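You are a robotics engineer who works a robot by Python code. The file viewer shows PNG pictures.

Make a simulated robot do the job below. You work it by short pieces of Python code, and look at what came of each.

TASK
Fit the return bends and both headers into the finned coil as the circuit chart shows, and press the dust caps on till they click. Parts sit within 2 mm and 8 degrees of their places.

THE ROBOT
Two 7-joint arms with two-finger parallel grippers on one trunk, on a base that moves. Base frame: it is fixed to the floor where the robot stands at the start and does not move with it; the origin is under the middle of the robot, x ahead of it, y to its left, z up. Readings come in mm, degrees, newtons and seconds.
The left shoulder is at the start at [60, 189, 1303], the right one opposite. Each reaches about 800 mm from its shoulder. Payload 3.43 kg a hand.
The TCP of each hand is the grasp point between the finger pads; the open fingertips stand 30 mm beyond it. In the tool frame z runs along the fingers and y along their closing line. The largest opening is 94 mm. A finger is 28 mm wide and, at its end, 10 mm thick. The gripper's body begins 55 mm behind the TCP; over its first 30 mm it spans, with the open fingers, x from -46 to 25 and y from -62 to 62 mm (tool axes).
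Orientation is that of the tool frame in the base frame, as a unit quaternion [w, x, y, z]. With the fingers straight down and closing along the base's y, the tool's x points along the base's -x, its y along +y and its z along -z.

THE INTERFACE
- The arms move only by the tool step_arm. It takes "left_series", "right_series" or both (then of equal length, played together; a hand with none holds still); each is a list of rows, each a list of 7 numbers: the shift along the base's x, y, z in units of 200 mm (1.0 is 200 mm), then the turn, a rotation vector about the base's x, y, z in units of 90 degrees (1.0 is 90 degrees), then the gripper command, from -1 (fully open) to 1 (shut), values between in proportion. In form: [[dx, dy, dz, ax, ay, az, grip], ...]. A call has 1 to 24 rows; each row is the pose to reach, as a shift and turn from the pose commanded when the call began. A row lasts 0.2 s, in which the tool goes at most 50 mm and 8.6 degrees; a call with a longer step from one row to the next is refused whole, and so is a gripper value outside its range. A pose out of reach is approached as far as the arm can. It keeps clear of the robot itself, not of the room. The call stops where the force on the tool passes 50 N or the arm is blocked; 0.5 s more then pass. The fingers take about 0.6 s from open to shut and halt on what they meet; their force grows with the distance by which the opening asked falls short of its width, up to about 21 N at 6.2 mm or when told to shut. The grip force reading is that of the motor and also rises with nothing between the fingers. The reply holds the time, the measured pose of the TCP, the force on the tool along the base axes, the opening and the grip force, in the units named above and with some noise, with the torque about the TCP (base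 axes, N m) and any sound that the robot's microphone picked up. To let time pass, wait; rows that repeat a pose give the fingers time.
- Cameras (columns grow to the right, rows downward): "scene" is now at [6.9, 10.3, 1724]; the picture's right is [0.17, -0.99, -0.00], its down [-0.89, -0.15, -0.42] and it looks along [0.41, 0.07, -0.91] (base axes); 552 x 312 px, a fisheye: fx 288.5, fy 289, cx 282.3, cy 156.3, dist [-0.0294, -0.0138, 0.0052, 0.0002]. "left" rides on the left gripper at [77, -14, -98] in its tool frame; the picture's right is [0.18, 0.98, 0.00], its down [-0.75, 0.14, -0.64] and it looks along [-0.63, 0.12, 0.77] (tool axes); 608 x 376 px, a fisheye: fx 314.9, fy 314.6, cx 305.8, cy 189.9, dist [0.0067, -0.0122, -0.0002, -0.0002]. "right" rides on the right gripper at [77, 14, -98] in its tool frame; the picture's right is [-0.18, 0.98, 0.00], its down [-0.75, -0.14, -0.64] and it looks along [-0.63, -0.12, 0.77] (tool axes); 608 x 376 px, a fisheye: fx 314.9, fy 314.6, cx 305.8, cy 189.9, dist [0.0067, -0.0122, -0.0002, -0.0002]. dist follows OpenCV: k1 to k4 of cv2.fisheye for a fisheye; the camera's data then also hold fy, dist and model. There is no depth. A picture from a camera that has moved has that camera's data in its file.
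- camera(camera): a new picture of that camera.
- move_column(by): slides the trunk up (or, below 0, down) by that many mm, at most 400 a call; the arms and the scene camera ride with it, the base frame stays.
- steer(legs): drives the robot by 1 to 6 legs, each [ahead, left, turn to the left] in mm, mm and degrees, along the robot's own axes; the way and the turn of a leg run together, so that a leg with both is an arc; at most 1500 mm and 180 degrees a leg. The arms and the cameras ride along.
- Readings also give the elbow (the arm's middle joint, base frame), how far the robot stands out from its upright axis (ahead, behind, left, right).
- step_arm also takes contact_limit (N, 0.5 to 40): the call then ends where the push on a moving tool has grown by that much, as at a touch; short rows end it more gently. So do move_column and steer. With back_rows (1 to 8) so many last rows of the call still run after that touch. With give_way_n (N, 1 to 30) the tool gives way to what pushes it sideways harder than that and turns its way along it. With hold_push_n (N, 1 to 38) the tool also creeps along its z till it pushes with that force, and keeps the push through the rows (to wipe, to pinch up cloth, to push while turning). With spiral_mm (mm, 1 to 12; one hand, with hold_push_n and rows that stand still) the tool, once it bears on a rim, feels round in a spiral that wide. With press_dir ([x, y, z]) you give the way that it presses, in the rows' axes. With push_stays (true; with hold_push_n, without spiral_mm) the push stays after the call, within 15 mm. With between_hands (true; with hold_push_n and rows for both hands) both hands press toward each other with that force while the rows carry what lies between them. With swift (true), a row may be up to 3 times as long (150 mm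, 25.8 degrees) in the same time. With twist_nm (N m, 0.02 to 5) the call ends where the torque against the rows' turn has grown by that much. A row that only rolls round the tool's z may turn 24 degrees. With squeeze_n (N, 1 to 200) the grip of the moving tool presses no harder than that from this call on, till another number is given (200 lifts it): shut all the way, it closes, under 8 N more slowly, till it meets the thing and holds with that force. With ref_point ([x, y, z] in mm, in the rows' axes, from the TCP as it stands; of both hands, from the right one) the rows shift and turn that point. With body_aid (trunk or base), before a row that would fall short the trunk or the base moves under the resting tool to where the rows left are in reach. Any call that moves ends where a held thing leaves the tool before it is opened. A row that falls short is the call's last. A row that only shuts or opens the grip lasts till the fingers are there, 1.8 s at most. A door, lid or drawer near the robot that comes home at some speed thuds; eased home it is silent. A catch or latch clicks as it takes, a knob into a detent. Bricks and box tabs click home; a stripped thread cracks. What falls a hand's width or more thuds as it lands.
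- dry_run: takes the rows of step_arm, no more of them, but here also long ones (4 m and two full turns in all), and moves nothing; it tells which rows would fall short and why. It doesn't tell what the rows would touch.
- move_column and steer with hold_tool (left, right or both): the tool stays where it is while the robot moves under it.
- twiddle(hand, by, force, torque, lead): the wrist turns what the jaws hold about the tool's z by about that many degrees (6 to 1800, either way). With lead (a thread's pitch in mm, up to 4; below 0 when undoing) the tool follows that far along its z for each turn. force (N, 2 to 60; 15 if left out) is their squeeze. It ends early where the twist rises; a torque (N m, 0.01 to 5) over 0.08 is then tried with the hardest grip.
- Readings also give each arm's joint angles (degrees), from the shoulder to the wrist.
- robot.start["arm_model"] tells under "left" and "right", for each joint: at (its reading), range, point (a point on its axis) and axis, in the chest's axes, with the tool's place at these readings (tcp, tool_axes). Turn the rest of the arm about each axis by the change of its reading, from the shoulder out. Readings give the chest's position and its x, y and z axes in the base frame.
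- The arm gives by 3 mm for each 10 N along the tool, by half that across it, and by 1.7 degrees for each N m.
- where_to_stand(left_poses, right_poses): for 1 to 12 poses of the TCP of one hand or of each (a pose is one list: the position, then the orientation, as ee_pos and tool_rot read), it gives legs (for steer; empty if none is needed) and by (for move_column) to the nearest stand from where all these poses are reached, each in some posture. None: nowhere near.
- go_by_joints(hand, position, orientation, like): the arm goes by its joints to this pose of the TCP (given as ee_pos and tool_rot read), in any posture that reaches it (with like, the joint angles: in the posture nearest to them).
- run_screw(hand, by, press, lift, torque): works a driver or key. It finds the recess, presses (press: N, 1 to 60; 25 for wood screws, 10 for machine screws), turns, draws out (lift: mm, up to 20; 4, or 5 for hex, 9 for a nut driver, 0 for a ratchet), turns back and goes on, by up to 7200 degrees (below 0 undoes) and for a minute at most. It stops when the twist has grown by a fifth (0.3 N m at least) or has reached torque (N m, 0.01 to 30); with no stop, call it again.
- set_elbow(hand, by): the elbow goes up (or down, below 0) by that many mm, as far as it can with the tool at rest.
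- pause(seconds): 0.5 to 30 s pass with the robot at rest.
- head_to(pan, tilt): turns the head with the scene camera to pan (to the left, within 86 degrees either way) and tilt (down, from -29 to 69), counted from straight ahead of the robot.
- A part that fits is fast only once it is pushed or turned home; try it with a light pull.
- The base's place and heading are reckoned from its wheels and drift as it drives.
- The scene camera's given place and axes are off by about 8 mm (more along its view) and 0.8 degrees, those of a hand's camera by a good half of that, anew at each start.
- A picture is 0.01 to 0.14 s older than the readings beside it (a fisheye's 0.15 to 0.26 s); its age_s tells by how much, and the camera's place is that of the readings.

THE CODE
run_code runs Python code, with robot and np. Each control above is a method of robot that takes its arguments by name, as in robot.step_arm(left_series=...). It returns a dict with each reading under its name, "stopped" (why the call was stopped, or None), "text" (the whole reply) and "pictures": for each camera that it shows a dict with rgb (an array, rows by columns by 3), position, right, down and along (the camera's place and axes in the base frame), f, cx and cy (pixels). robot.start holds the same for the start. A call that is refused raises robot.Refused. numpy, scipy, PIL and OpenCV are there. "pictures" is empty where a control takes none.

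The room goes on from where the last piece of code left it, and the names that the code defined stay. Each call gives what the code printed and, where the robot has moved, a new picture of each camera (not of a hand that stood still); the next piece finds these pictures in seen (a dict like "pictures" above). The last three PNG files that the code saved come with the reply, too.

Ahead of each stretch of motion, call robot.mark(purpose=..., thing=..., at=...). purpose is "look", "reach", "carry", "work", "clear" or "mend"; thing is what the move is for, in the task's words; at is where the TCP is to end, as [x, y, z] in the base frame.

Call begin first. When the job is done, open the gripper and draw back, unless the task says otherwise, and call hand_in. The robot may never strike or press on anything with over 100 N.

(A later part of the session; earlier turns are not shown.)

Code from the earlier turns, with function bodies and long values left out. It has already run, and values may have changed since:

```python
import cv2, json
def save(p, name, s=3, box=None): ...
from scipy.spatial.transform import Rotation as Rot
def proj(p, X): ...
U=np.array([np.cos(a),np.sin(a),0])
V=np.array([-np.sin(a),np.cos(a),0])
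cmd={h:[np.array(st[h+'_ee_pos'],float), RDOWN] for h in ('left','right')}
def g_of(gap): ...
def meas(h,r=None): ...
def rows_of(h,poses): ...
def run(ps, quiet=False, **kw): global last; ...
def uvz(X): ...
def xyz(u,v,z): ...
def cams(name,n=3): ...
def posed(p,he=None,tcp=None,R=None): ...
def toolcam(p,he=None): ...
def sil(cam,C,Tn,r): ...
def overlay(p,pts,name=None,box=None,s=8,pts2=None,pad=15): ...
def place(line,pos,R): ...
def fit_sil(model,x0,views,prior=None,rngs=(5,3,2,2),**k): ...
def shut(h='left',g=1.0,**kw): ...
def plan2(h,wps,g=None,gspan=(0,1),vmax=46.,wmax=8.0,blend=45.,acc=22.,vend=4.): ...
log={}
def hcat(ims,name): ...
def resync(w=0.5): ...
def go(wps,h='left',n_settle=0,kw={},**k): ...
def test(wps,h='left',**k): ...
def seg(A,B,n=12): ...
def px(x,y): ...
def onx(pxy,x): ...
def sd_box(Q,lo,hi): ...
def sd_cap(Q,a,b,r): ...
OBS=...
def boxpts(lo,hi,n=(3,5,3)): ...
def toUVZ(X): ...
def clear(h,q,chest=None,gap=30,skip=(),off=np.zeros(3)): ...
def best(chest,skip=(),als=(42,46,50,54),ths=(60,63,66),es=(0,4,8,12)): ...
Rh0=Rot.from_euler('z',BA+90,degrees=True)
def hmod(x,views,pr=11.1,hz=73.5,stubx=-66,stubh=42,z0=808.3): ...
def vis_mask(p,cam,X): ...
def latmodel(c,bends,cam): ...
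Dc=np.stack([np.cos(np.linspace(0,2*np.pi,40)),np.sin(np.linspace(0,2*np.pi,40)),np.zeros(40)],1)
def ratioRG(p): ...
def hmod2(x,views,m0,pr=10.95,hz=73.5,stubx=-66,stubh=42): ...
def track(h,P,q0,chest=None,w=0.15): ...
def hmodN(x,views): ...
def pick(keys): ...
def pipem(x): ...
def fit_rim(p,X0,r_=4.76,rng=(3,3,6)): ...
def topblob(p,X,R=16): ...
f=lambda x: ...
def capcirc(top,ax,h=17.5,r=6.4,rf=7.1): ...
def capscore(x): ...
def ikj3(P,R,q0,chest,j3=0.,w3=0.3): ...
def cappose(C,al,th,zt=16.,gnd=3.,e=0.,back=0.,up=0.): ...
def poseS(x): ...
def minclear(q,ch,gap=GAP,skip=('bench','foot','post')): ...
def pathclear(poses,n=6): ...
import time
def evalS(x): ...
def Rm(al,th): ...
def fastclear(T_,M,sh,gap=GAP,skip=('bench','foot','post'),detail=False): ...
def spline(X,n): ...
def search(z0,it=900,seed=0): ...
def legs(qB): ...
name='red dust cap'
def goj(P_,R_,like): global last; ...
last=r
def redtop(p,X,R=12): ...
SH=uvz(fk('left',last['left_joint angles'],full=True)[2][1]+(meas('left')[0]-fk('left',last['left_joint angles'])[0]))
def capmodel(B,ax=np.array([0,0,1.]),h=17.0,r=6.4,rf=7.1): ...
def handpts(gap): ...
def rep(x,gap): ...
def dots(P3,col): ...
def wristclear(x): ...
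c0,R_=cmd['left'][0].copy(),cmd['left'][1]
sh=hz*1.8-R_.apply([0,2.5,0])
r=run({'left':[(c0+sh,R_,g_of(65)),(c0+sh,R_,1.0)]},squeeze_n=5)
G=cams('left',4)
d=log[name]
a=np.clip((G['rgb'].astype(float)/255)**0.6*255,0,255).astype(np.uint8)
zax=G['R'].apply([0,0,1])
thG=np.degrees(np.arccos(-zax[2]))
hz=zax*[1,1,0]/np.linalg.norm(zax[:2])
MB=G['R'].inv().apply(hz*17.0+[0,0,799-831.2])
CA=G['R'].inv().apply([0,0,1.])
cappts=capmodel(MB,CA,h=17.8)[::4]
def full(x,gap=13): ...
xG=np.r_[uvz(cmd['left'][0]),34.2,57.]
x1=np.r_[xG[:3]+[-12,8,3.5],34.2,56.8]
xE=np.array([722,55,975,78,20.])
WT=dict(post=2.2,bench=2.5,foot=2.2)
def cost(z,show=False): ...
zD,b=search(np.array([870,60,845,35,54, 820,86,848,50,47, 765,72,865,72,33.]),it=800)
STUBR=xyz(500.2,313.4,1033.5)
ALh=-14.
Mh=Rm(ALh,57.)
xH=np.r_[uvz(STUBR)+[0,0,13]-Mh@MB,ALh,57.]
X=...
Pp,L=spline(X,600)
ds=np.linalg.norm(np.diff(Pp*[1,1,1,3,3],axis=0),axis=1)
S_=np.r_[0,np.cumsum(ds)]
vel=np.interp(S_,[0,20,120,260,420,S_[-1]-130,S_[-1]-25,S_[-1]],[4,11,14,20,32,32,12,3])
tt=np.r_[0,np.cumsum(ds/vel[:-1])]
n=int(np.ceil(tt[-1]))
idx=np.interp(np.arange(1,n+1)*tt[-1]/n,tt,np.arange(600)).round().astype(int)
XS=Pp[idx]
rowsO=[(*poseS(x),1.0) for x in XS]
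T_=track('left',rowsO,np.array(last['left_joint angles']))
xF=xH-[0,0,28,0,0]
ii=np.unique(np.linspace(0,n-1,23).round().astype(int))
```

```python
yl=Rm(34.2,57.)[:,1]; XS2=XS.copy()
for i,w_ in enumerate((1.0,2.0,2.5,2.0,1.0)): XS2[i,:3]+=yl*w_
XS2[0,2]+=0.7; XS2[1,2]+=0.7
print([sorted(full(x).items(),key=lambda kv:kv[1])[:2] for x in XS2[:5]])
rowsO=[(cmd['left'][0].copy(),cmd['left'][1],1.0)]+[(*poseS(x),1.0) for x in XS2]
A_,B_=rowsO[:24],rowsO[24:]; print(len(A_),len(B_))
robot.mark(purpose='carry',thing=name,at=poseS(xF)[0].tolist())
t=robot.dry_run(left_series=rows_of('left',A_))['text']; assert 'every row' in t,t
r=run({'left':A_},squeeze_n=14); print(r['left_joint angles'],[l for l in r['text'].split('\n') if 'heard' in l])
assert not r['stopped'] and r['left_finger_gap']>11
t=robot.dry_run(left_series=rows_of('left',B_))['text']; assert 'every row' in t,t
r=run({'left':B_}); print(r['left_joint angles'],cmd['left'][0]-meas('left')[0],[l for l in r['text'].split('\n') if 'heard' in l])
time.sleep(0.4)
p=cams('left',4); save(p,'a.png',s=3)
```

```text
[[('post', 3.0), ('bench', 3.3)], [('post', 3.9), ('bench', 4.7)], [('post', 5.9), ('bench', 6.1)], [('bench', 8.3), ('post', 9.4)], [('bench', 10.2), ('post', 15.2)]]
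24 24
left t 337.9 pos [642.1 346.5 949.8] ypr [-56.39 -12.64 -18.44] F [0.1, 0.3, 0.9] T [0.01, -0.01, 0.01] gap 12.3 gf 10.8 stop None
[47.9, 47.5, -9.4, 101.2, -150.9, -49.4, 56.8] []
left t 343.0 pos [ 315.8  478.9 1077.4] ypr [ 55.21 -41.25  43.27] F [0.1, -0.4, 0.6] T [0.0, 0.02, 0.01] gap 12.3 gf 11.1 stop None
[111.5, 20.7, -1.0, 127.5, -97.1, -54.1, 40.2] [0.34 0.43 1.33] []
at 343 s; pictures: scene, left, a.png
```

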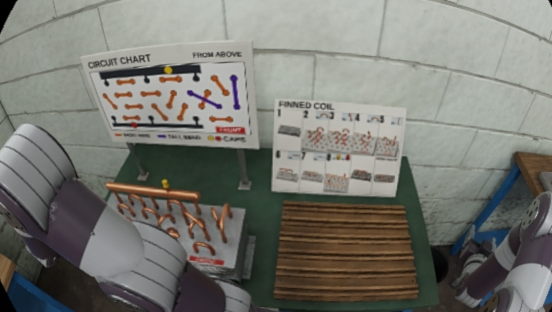

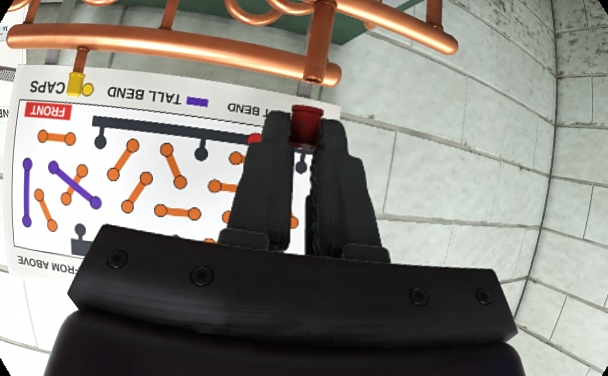

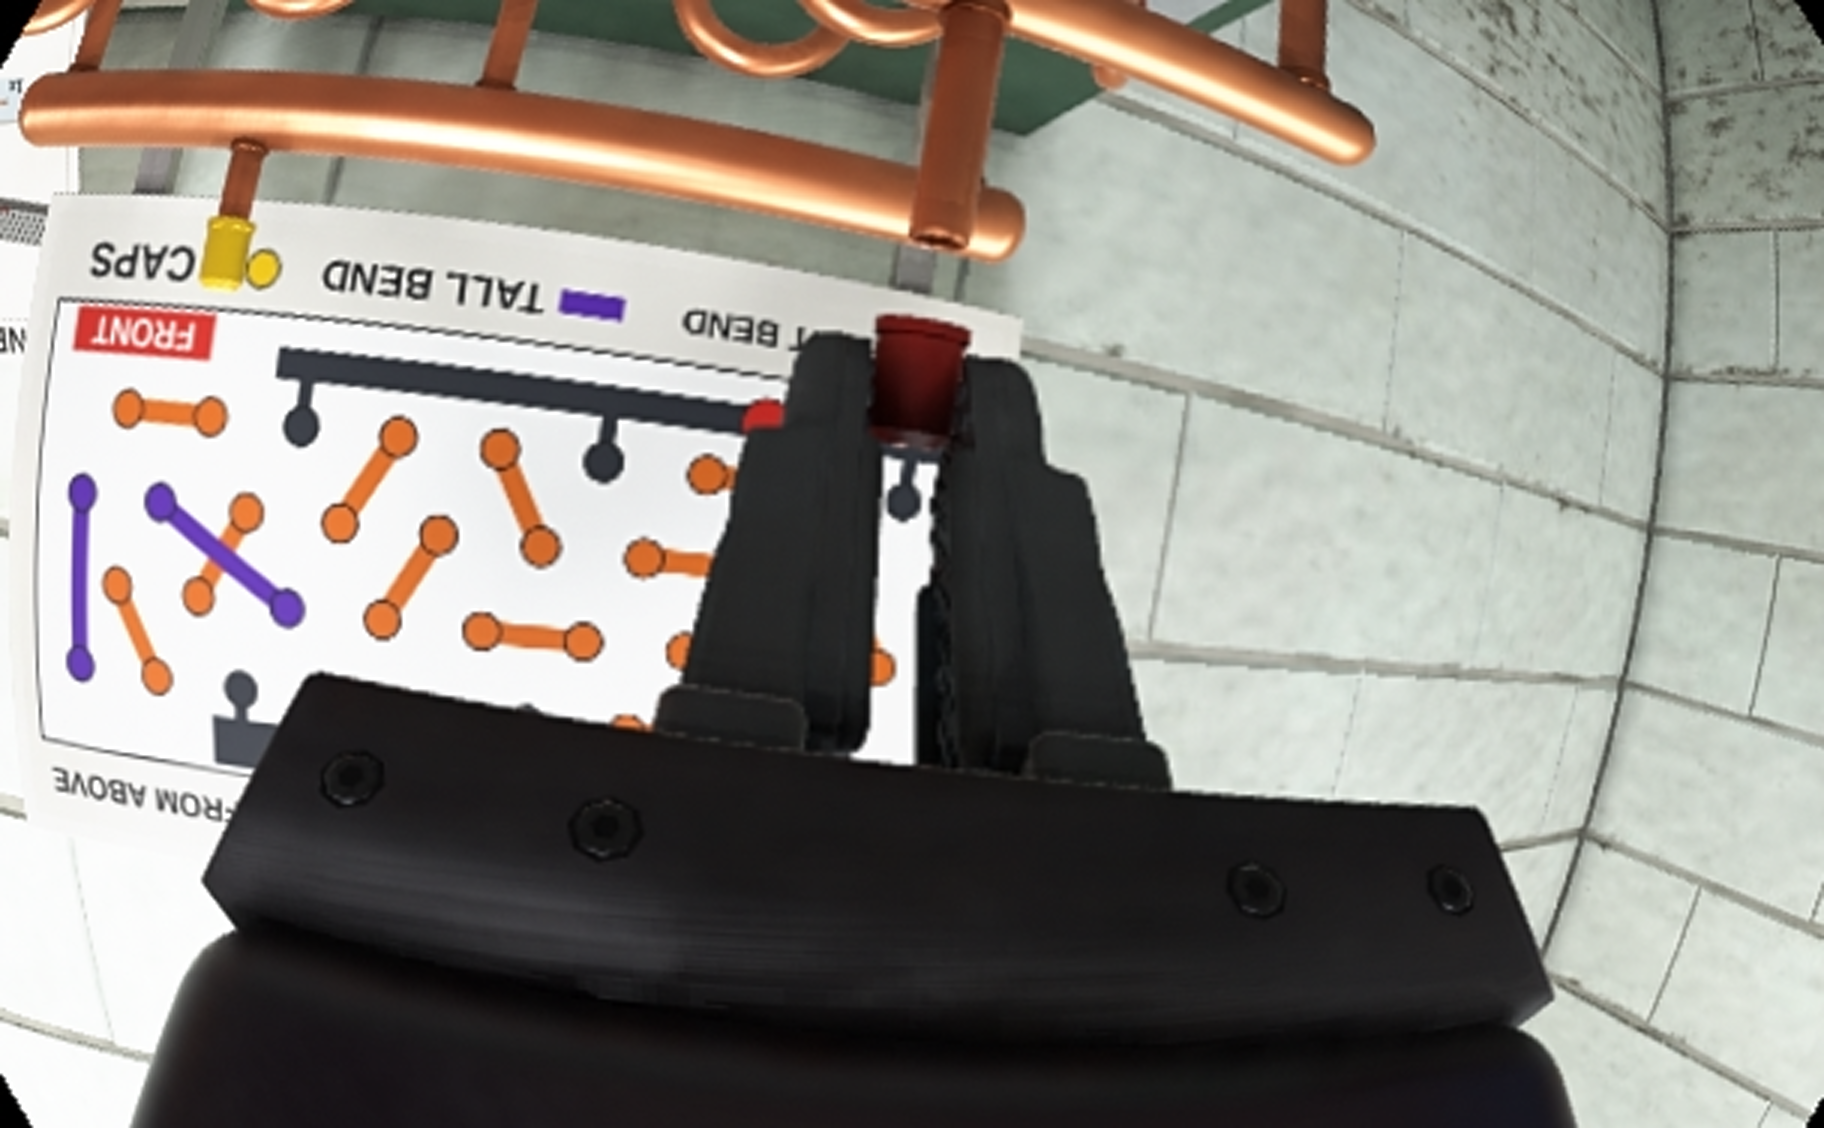

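```python
cam=posed(p); cT=toolcam(p); print(uvz(cam['position']))
def hm(x):
    Rr_=Rot.from_euler('z',x[4],degrees=True)*Rh0*Rot.from_euler('x',x[3],degrees=True); c=xyz(x[0],x[1],x[2])   # c: stub axis at the pipe's centre
    return [(0,cam,*place(seg([0,0,12],[0,0,34],24),c,Rr_),x[5]),(0,cam,*place(seg([66,0,-40],[66,0,-11],24),c,Rr_),x[5]),(0,cam,*place(seg([12,0,0],[72,0,0],40),c,Rr_),x[5]*4/3)]
so=fit_sil(hm,np.array([500.2,313.4,989,0,-0.15,4.7]),[p],prior=lambda x:np.array([(x[0]-500.2)/3,(x[1]-313.4)/3,(x[2]-989)/3,x[3]/0.5,(x[4]+0.15)/0.25,(x[5]-4.7)/0.15]),rngs=(6,4,3,2),minstep=12); print(so.x,so.rms,so.n,so.sd)
Rr_=Rot.from_euler('z',so.x[4],degrees=True)*Rh0*Rot.from_euler('x',so.x[3],degrees=True)
tops=[xyz(*so.x[:3])+Rr_.apply([0,0,h_]) for h_ in (44.,)]
mouth=p['tcp']+p['R'].apply(MB); print('stub top',uvz(tops[0]),'mouth',uvz(mouth))
A=np.vstack([sil(*m[1:])[0] for m in so.model]+[proj(cam,tops[0]+4.76*Dc)])
hcat([overlay(p,A,box=(295,0,470,100),s=6,pts2=np.vstack([e[0][e[1]] for e in so.E])),overlay(p,np.vstack([proj(cT,capmodel(MB,CA,h=17.8)),proj(cam,tops[0]+4.76*Dc)]),box=(280,65,335,160),s=11)],'a.png')
```

```text
[ 367.96  268.64 1068.6 ]
[500.08 313.74 988.12  -0.31   0.14   4.78] 0.23692974558496518 124 [0.51 0.22 0.26 0.42 0.19 0.03]
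stub top [ 499.84  313.74 1032.12] mouth [ 499.63  313.06 1045.11]
at 343 s; pictures: a.png
```

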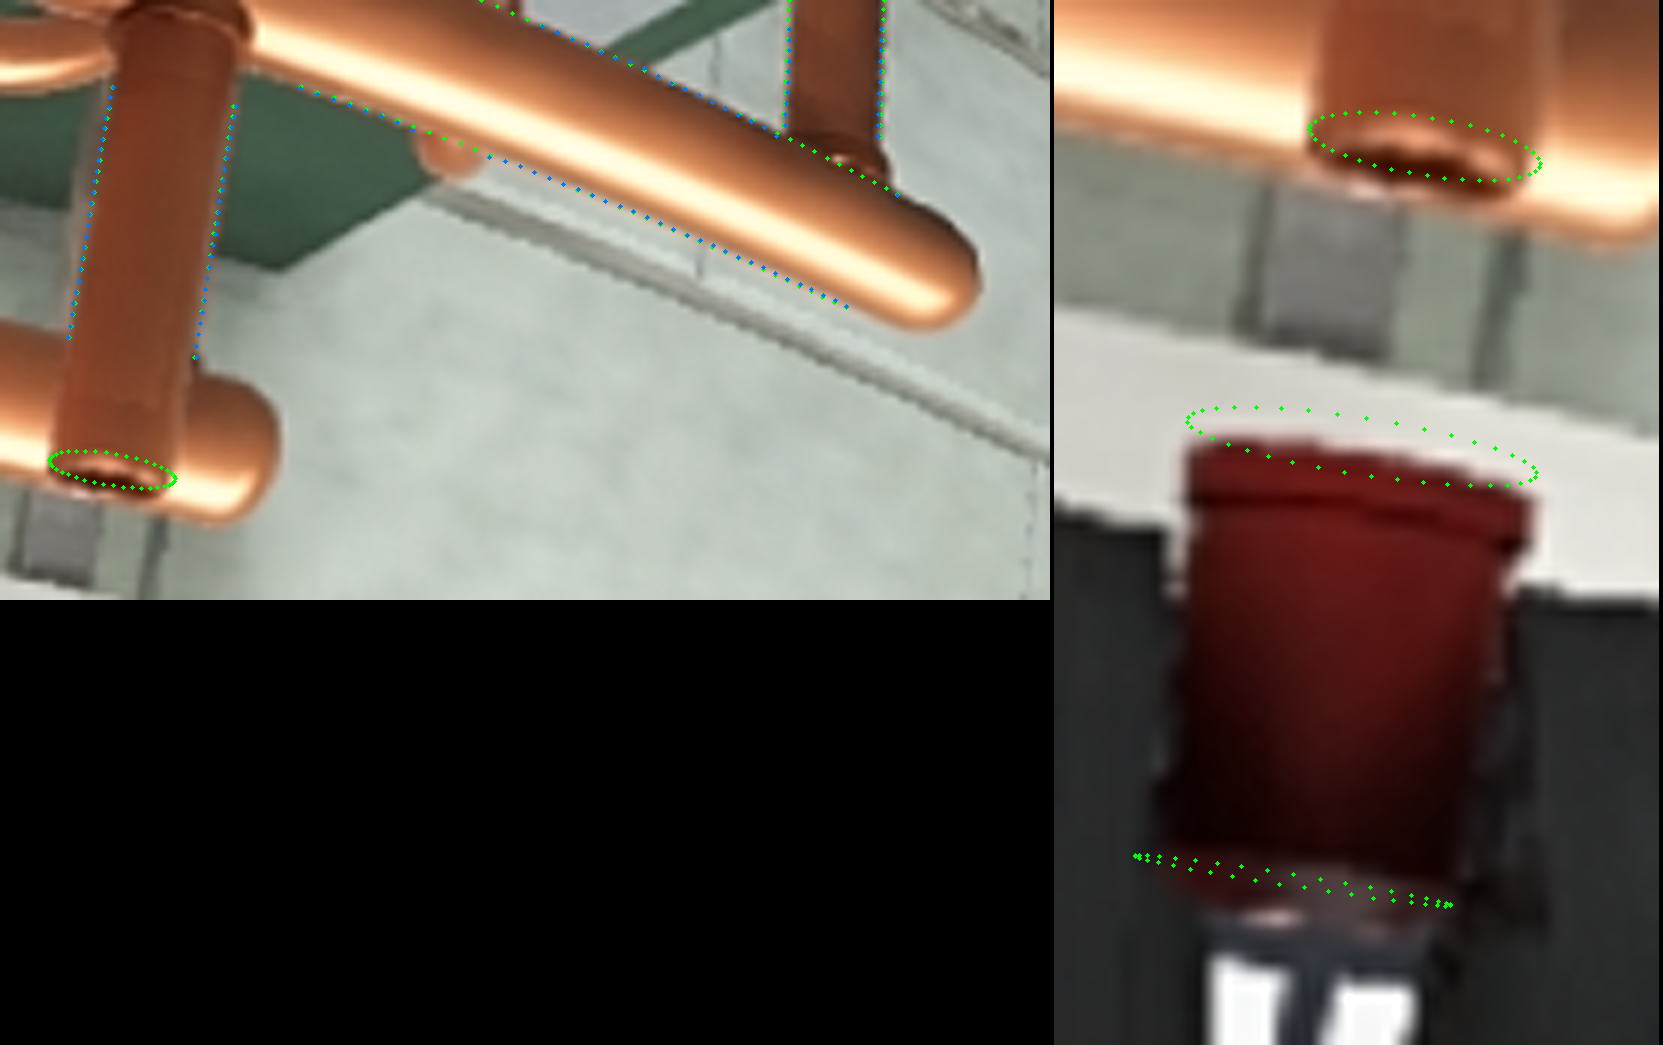

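```python
c0,R_=cmd['left'][0].copy(),cmd['left'][1]; sh=U*0.2+V*0.6; gap0=13.7; z0=p['tcp'][2]
robot.mark(purpose='work',thing=name,at=(c0+sh-[0,0,gap0+13]).tolist())
r=run({'left':[(c0+sh+[0,0,dz],R_,1.0) for dz in (-4,-8,-11,-13,-14.5,-16,-17.5,-19,-21)]},contact_limit=2.5,squeeze_n=20)
print('mouth below stub top',z0-meas('left')[0][2]-gap0,[l for l in r['text'].split('\n') if 'heard' in l])
if r['stopped']: cmd['left'][0][:2]=(c0+sh)[:2]
Q=cams('left',4)
hcat([overlay(q_,np.array([[0,0]]),box=(280,50,340,160),s=9) for q_ in (p,Q)],'a.png')
```

```text
left t 345.1 pos [ 315.5  480.3 1055.1] ypr [ 55.21 -41.25  43.27] F [-0.1, -0.5, -0.2] T [0.02, -0.04, 0.01] gap 12.3 gf 21.1 stop None
mouth below stub top 8.600000000000183 []
at 345 s; pictures: scene, left, a.png
```

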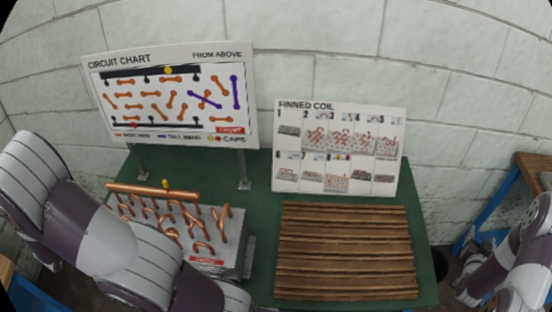

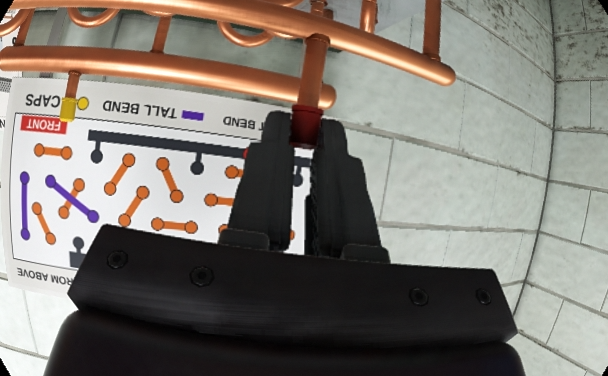

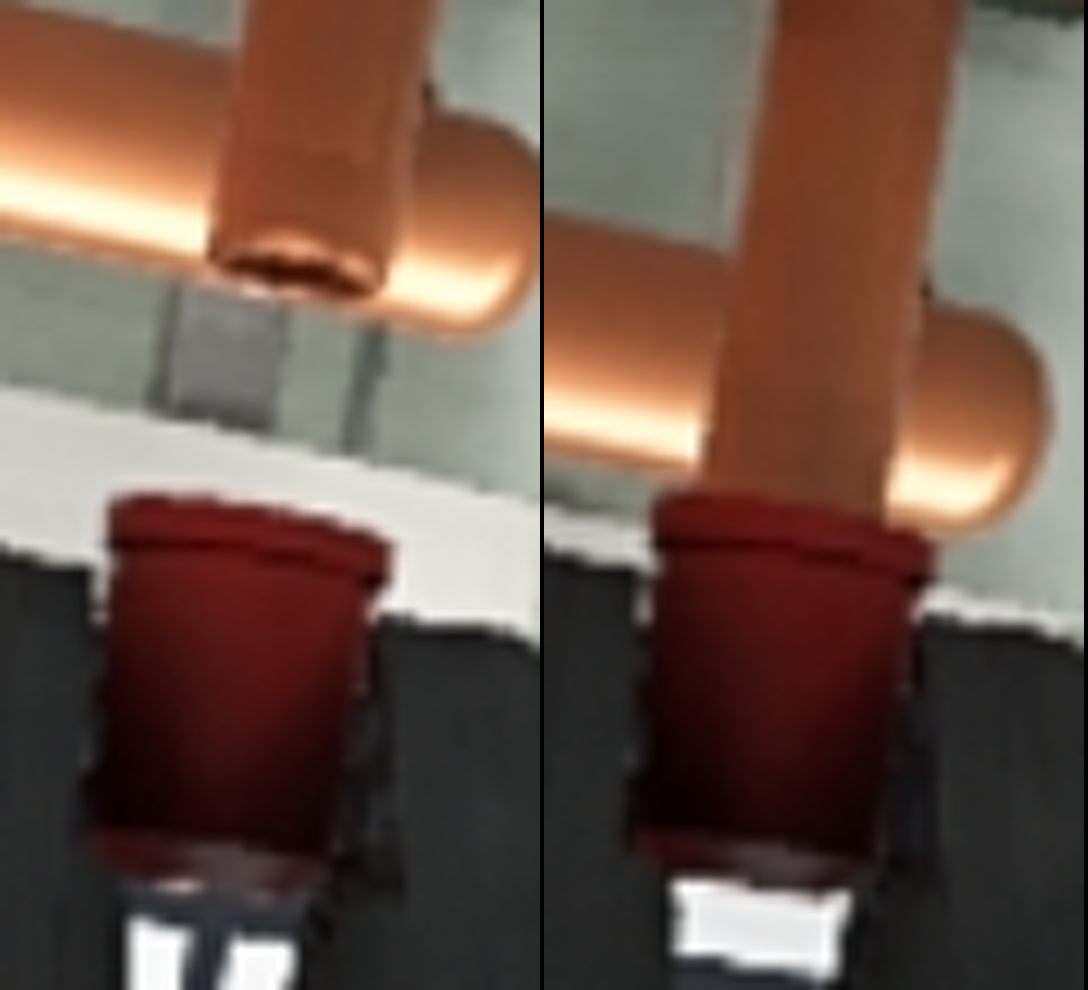

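```python
c1=cmd['left'][0].copy()
robot.mark(purpose='work',thing=name,at=(c1-[0,0,6]).tolist())
r=run({'left':[(c1+[0,0,dz],R_,1.0) for dz in (-2.5,-5,-7.5,-10,-12.5,-15)]},contact_limit=7)
print('mouth below stub top',z0-meas('left')[0][2]-gap0,[l for l in r['text'].split('\n') if 'heard' in l])
if r['stopped']: cmd['left'][0][:2]=c1[:2]
Q2=cams('left',4)
hcat([overlay(q_,np.array([[0,0]]),box=(280,20,345,160),s=7) for q_ in (Q,Q2)],'a.png')
```

```text
left t 346.5 pos [ 316.6  480.5 1051.3] ypr [ 55.21 -41.25  43.27] F [1.4, -0.4, 0.8] T [0.02, -0.12, -0.01] gap 12.3 gf 20.8 stop stopped in row 5 (left hand): the force on the tool changed by as much as was asked; the commanded pose now lies on the row's line, as far along as the tool got
mouth below stub top 12.400000000000137 ['heard: snap']
at 347 s; pictures: scene, left, a.png
```

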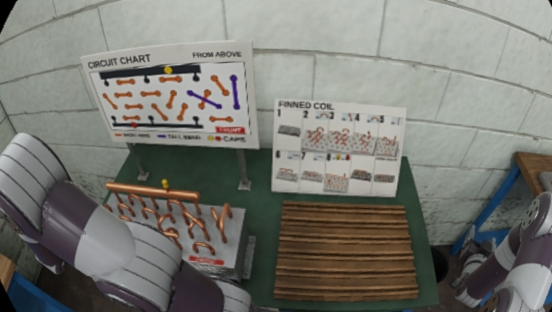

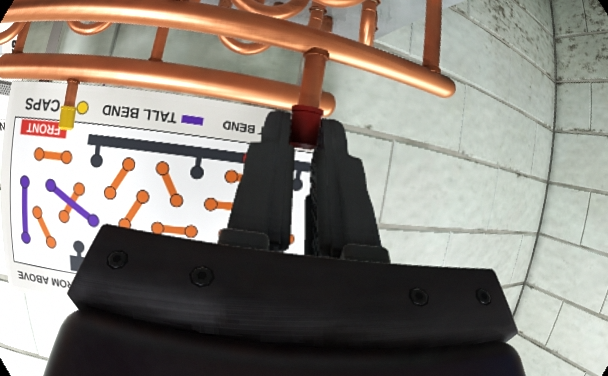

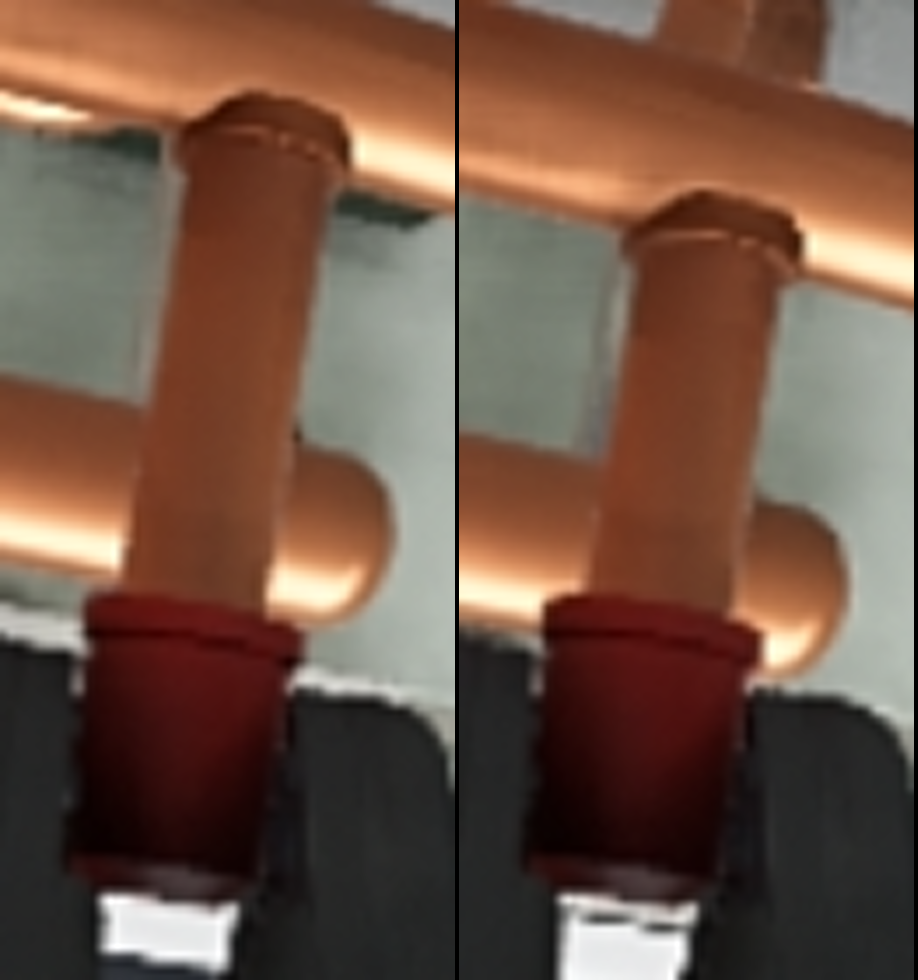

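```python
robot.mark(purpose='clear',thing=name,at=xyz(440,290,1140).tolist())
r=shut('left',g_of(44)); resync(); print([l for l in r['text'].split('\n') if 'heard' in l])
Q=cams('left',4); cam=posed(Q); d['Q']=Q
def hm2(x):
    Rr_=Rot.from_euler('z',x[4],degrees=True)*Rh0*Rot.from_euler('xy',[x[3],x[5]],degrees=True); c=xyz(x[0],x[1],x[2])
    return [(0,cam,*place(seg([0,0,12],[0,0,26],14),c,Rr_),4.76),(0,cam,*place(seg([66,0,-45],[66,0,-11],24),c,Rr_),4.76),(0,cam,*place(seg([12,0,0],[72,0,0],30),c,Rr_),6.35),(0,cam,*place(seg([-90,0,0],[-12,0,0],30),c,Rr_),6.35)]
so=fit_sil(hm2,np.array([500.2,313.4,989,0,-0.1,0]),[Q],prior=lambda x:np.array([(x[0]-500.2)/3,(x[1]-313.4)/3,(x[2]-989)/3,x[3]/1,(x[4]+0.1)/0.25,x[5]/1]),rngs=(6,4,3,2),minstep=12); print(so.x,so.rms,so.n,so.sd)
def hk(x):
    Rr_=Rot.from_euler('z',-0.1,degrees=True)*Rh0*Rot.from_euler('y',x[2],degrees=True); c=xyz(x[0],225.3,x[1])
    return [(0,cam,*place(seg([-130,0,0],[110,0,0],60),c,Rr_),11.0)]
sk=fit_sil(hk,np.array([614.3,995.5,0]),[Q],prior=lambda x:np.array([(x[0]-614.3)/0.7,(x[1]-995.5)/5,x[2]/2]),rngs=(6,4,3,2),minstep=12); print('thick',sk.x,sk.rms,sk.n,sk.sd)
a=cv2.rotate(overlay(Q,np.vstack([sil(*m[1:])[0] for m in so.model+sk.model]),box=(0,0,480,200),s=4),cv2.ROTATE_180); hcat([a],'a.png')
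```

```text
left t 347.1 pos [ 314.7  479.6 1050.8] ypr [ 55.21 -41.25  43.27] F [0.7, -0.6, -0.8] T [0.02, -0.01, -0.01] gap 44.1 gf 0.0 stop None
[]
[500.   313.84 988.36   0.12   0.01   0.08] 0.25347673040010704 145 [0.43 0.18 0.16 0.38 0.2  0.07]
thick [615.53 994.08   0.1 ] 0.2468990988464584 114 [0.57 0.11 0.04]
at 347 s; pictures: scene, left, a.png
```

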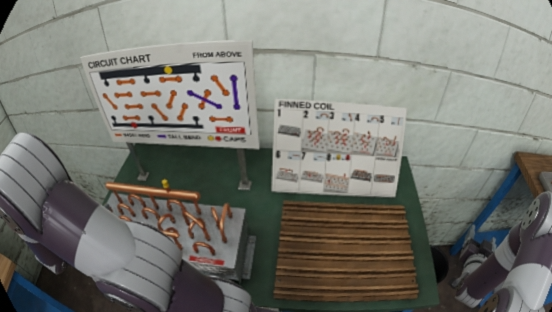

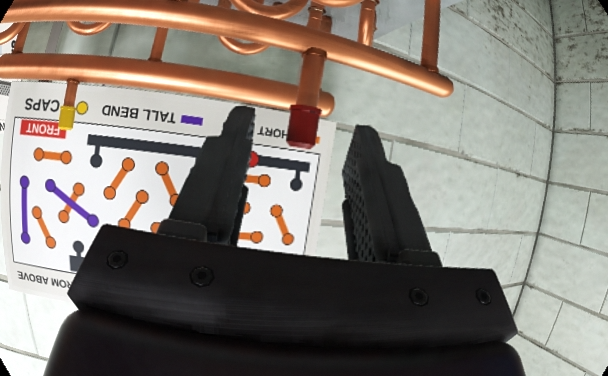

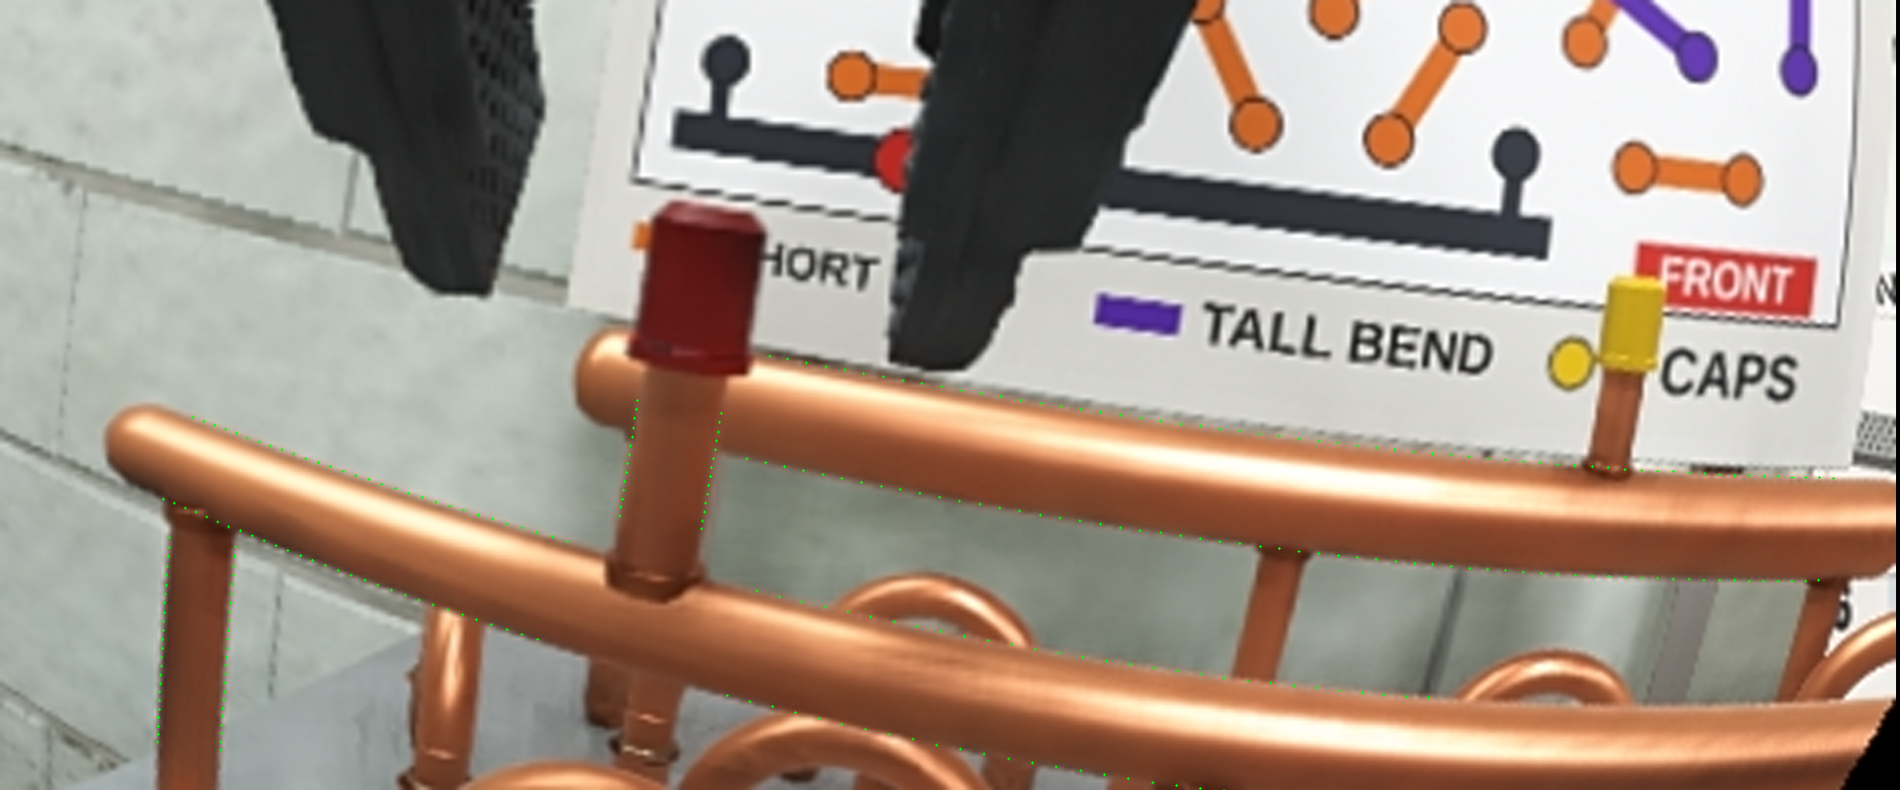

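```python
x0=np.r_[uvz(cmd['left'][0]),-14,57.]
for th,al in ((25,-20),(32,-20),(40,-14)):
    wps=[(poseS(np.r_[x0[:3]+[-14,-3,26],0,0])[0],None,16),(*poseS(np.array([425,262,1170,al,th])),30)]
    n_,t=test(wps,blend=15,vend=3); print(th,al,n_,t)
    if 'every row' in t: break
P=plan2('left',wps,blend=15,vend=3); T_=track('left',P,np.array(last['left_joint angles']))
cl=[minclear(t_[:7],None,gap=44,skip=()) for t_ in T_]; print(cl,T_[-1].round(0)); assert min(cl)[0]>8
robot.mark(purpose='clear',thing=name,at=wps[-1][0].tolist())
r=go(wps,blend=15,vend=3,n_settle=1); print([l for l in r['text'].split('\n') if 'heard' in l])
time.sleep(0.4)
F=cams('left',5); ps=cams('scene',6); save(cv2.rotate(F['rgb'],cv2.ROTATE_180),'a.png',s=3); save(ps,'b.png',s=7,box=(60,30,320,300))
```

```text
25 -20 10 every row is in reach
[(14.6, 'stubR', 'hand'), (22.2, 'stubR', 'hand'), (32.1, 'stubR', 'hand'), (45.5, 'stubR', 'hand'), (60.8, 'stubR', 'hand'), (77.3, 'stubR', 'hand'), (94.1, 'stubR', 'hand'), (110.2, 'stubR', 'hand'), (120.8, 'stubR', 'hand'), (125.3, 'stubR', 'hand')] [ 105.    4.  -14.  123. -154.  -57.  106.    0.]
left t 350.4 pos [ 282.9  413.1 1170.5] ypr [ 46.99 -17.61  18.19] F [0.2, -0.2, 0.5] T [-0.02, -0.01, 0.02] gap 44.1 gf 0.0 stop None
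   rows 11 cmd-meas [-1.21 -0.89 -0.5 ]
[]
at 350 s; pictures: scene, left, a.png, b.png
```

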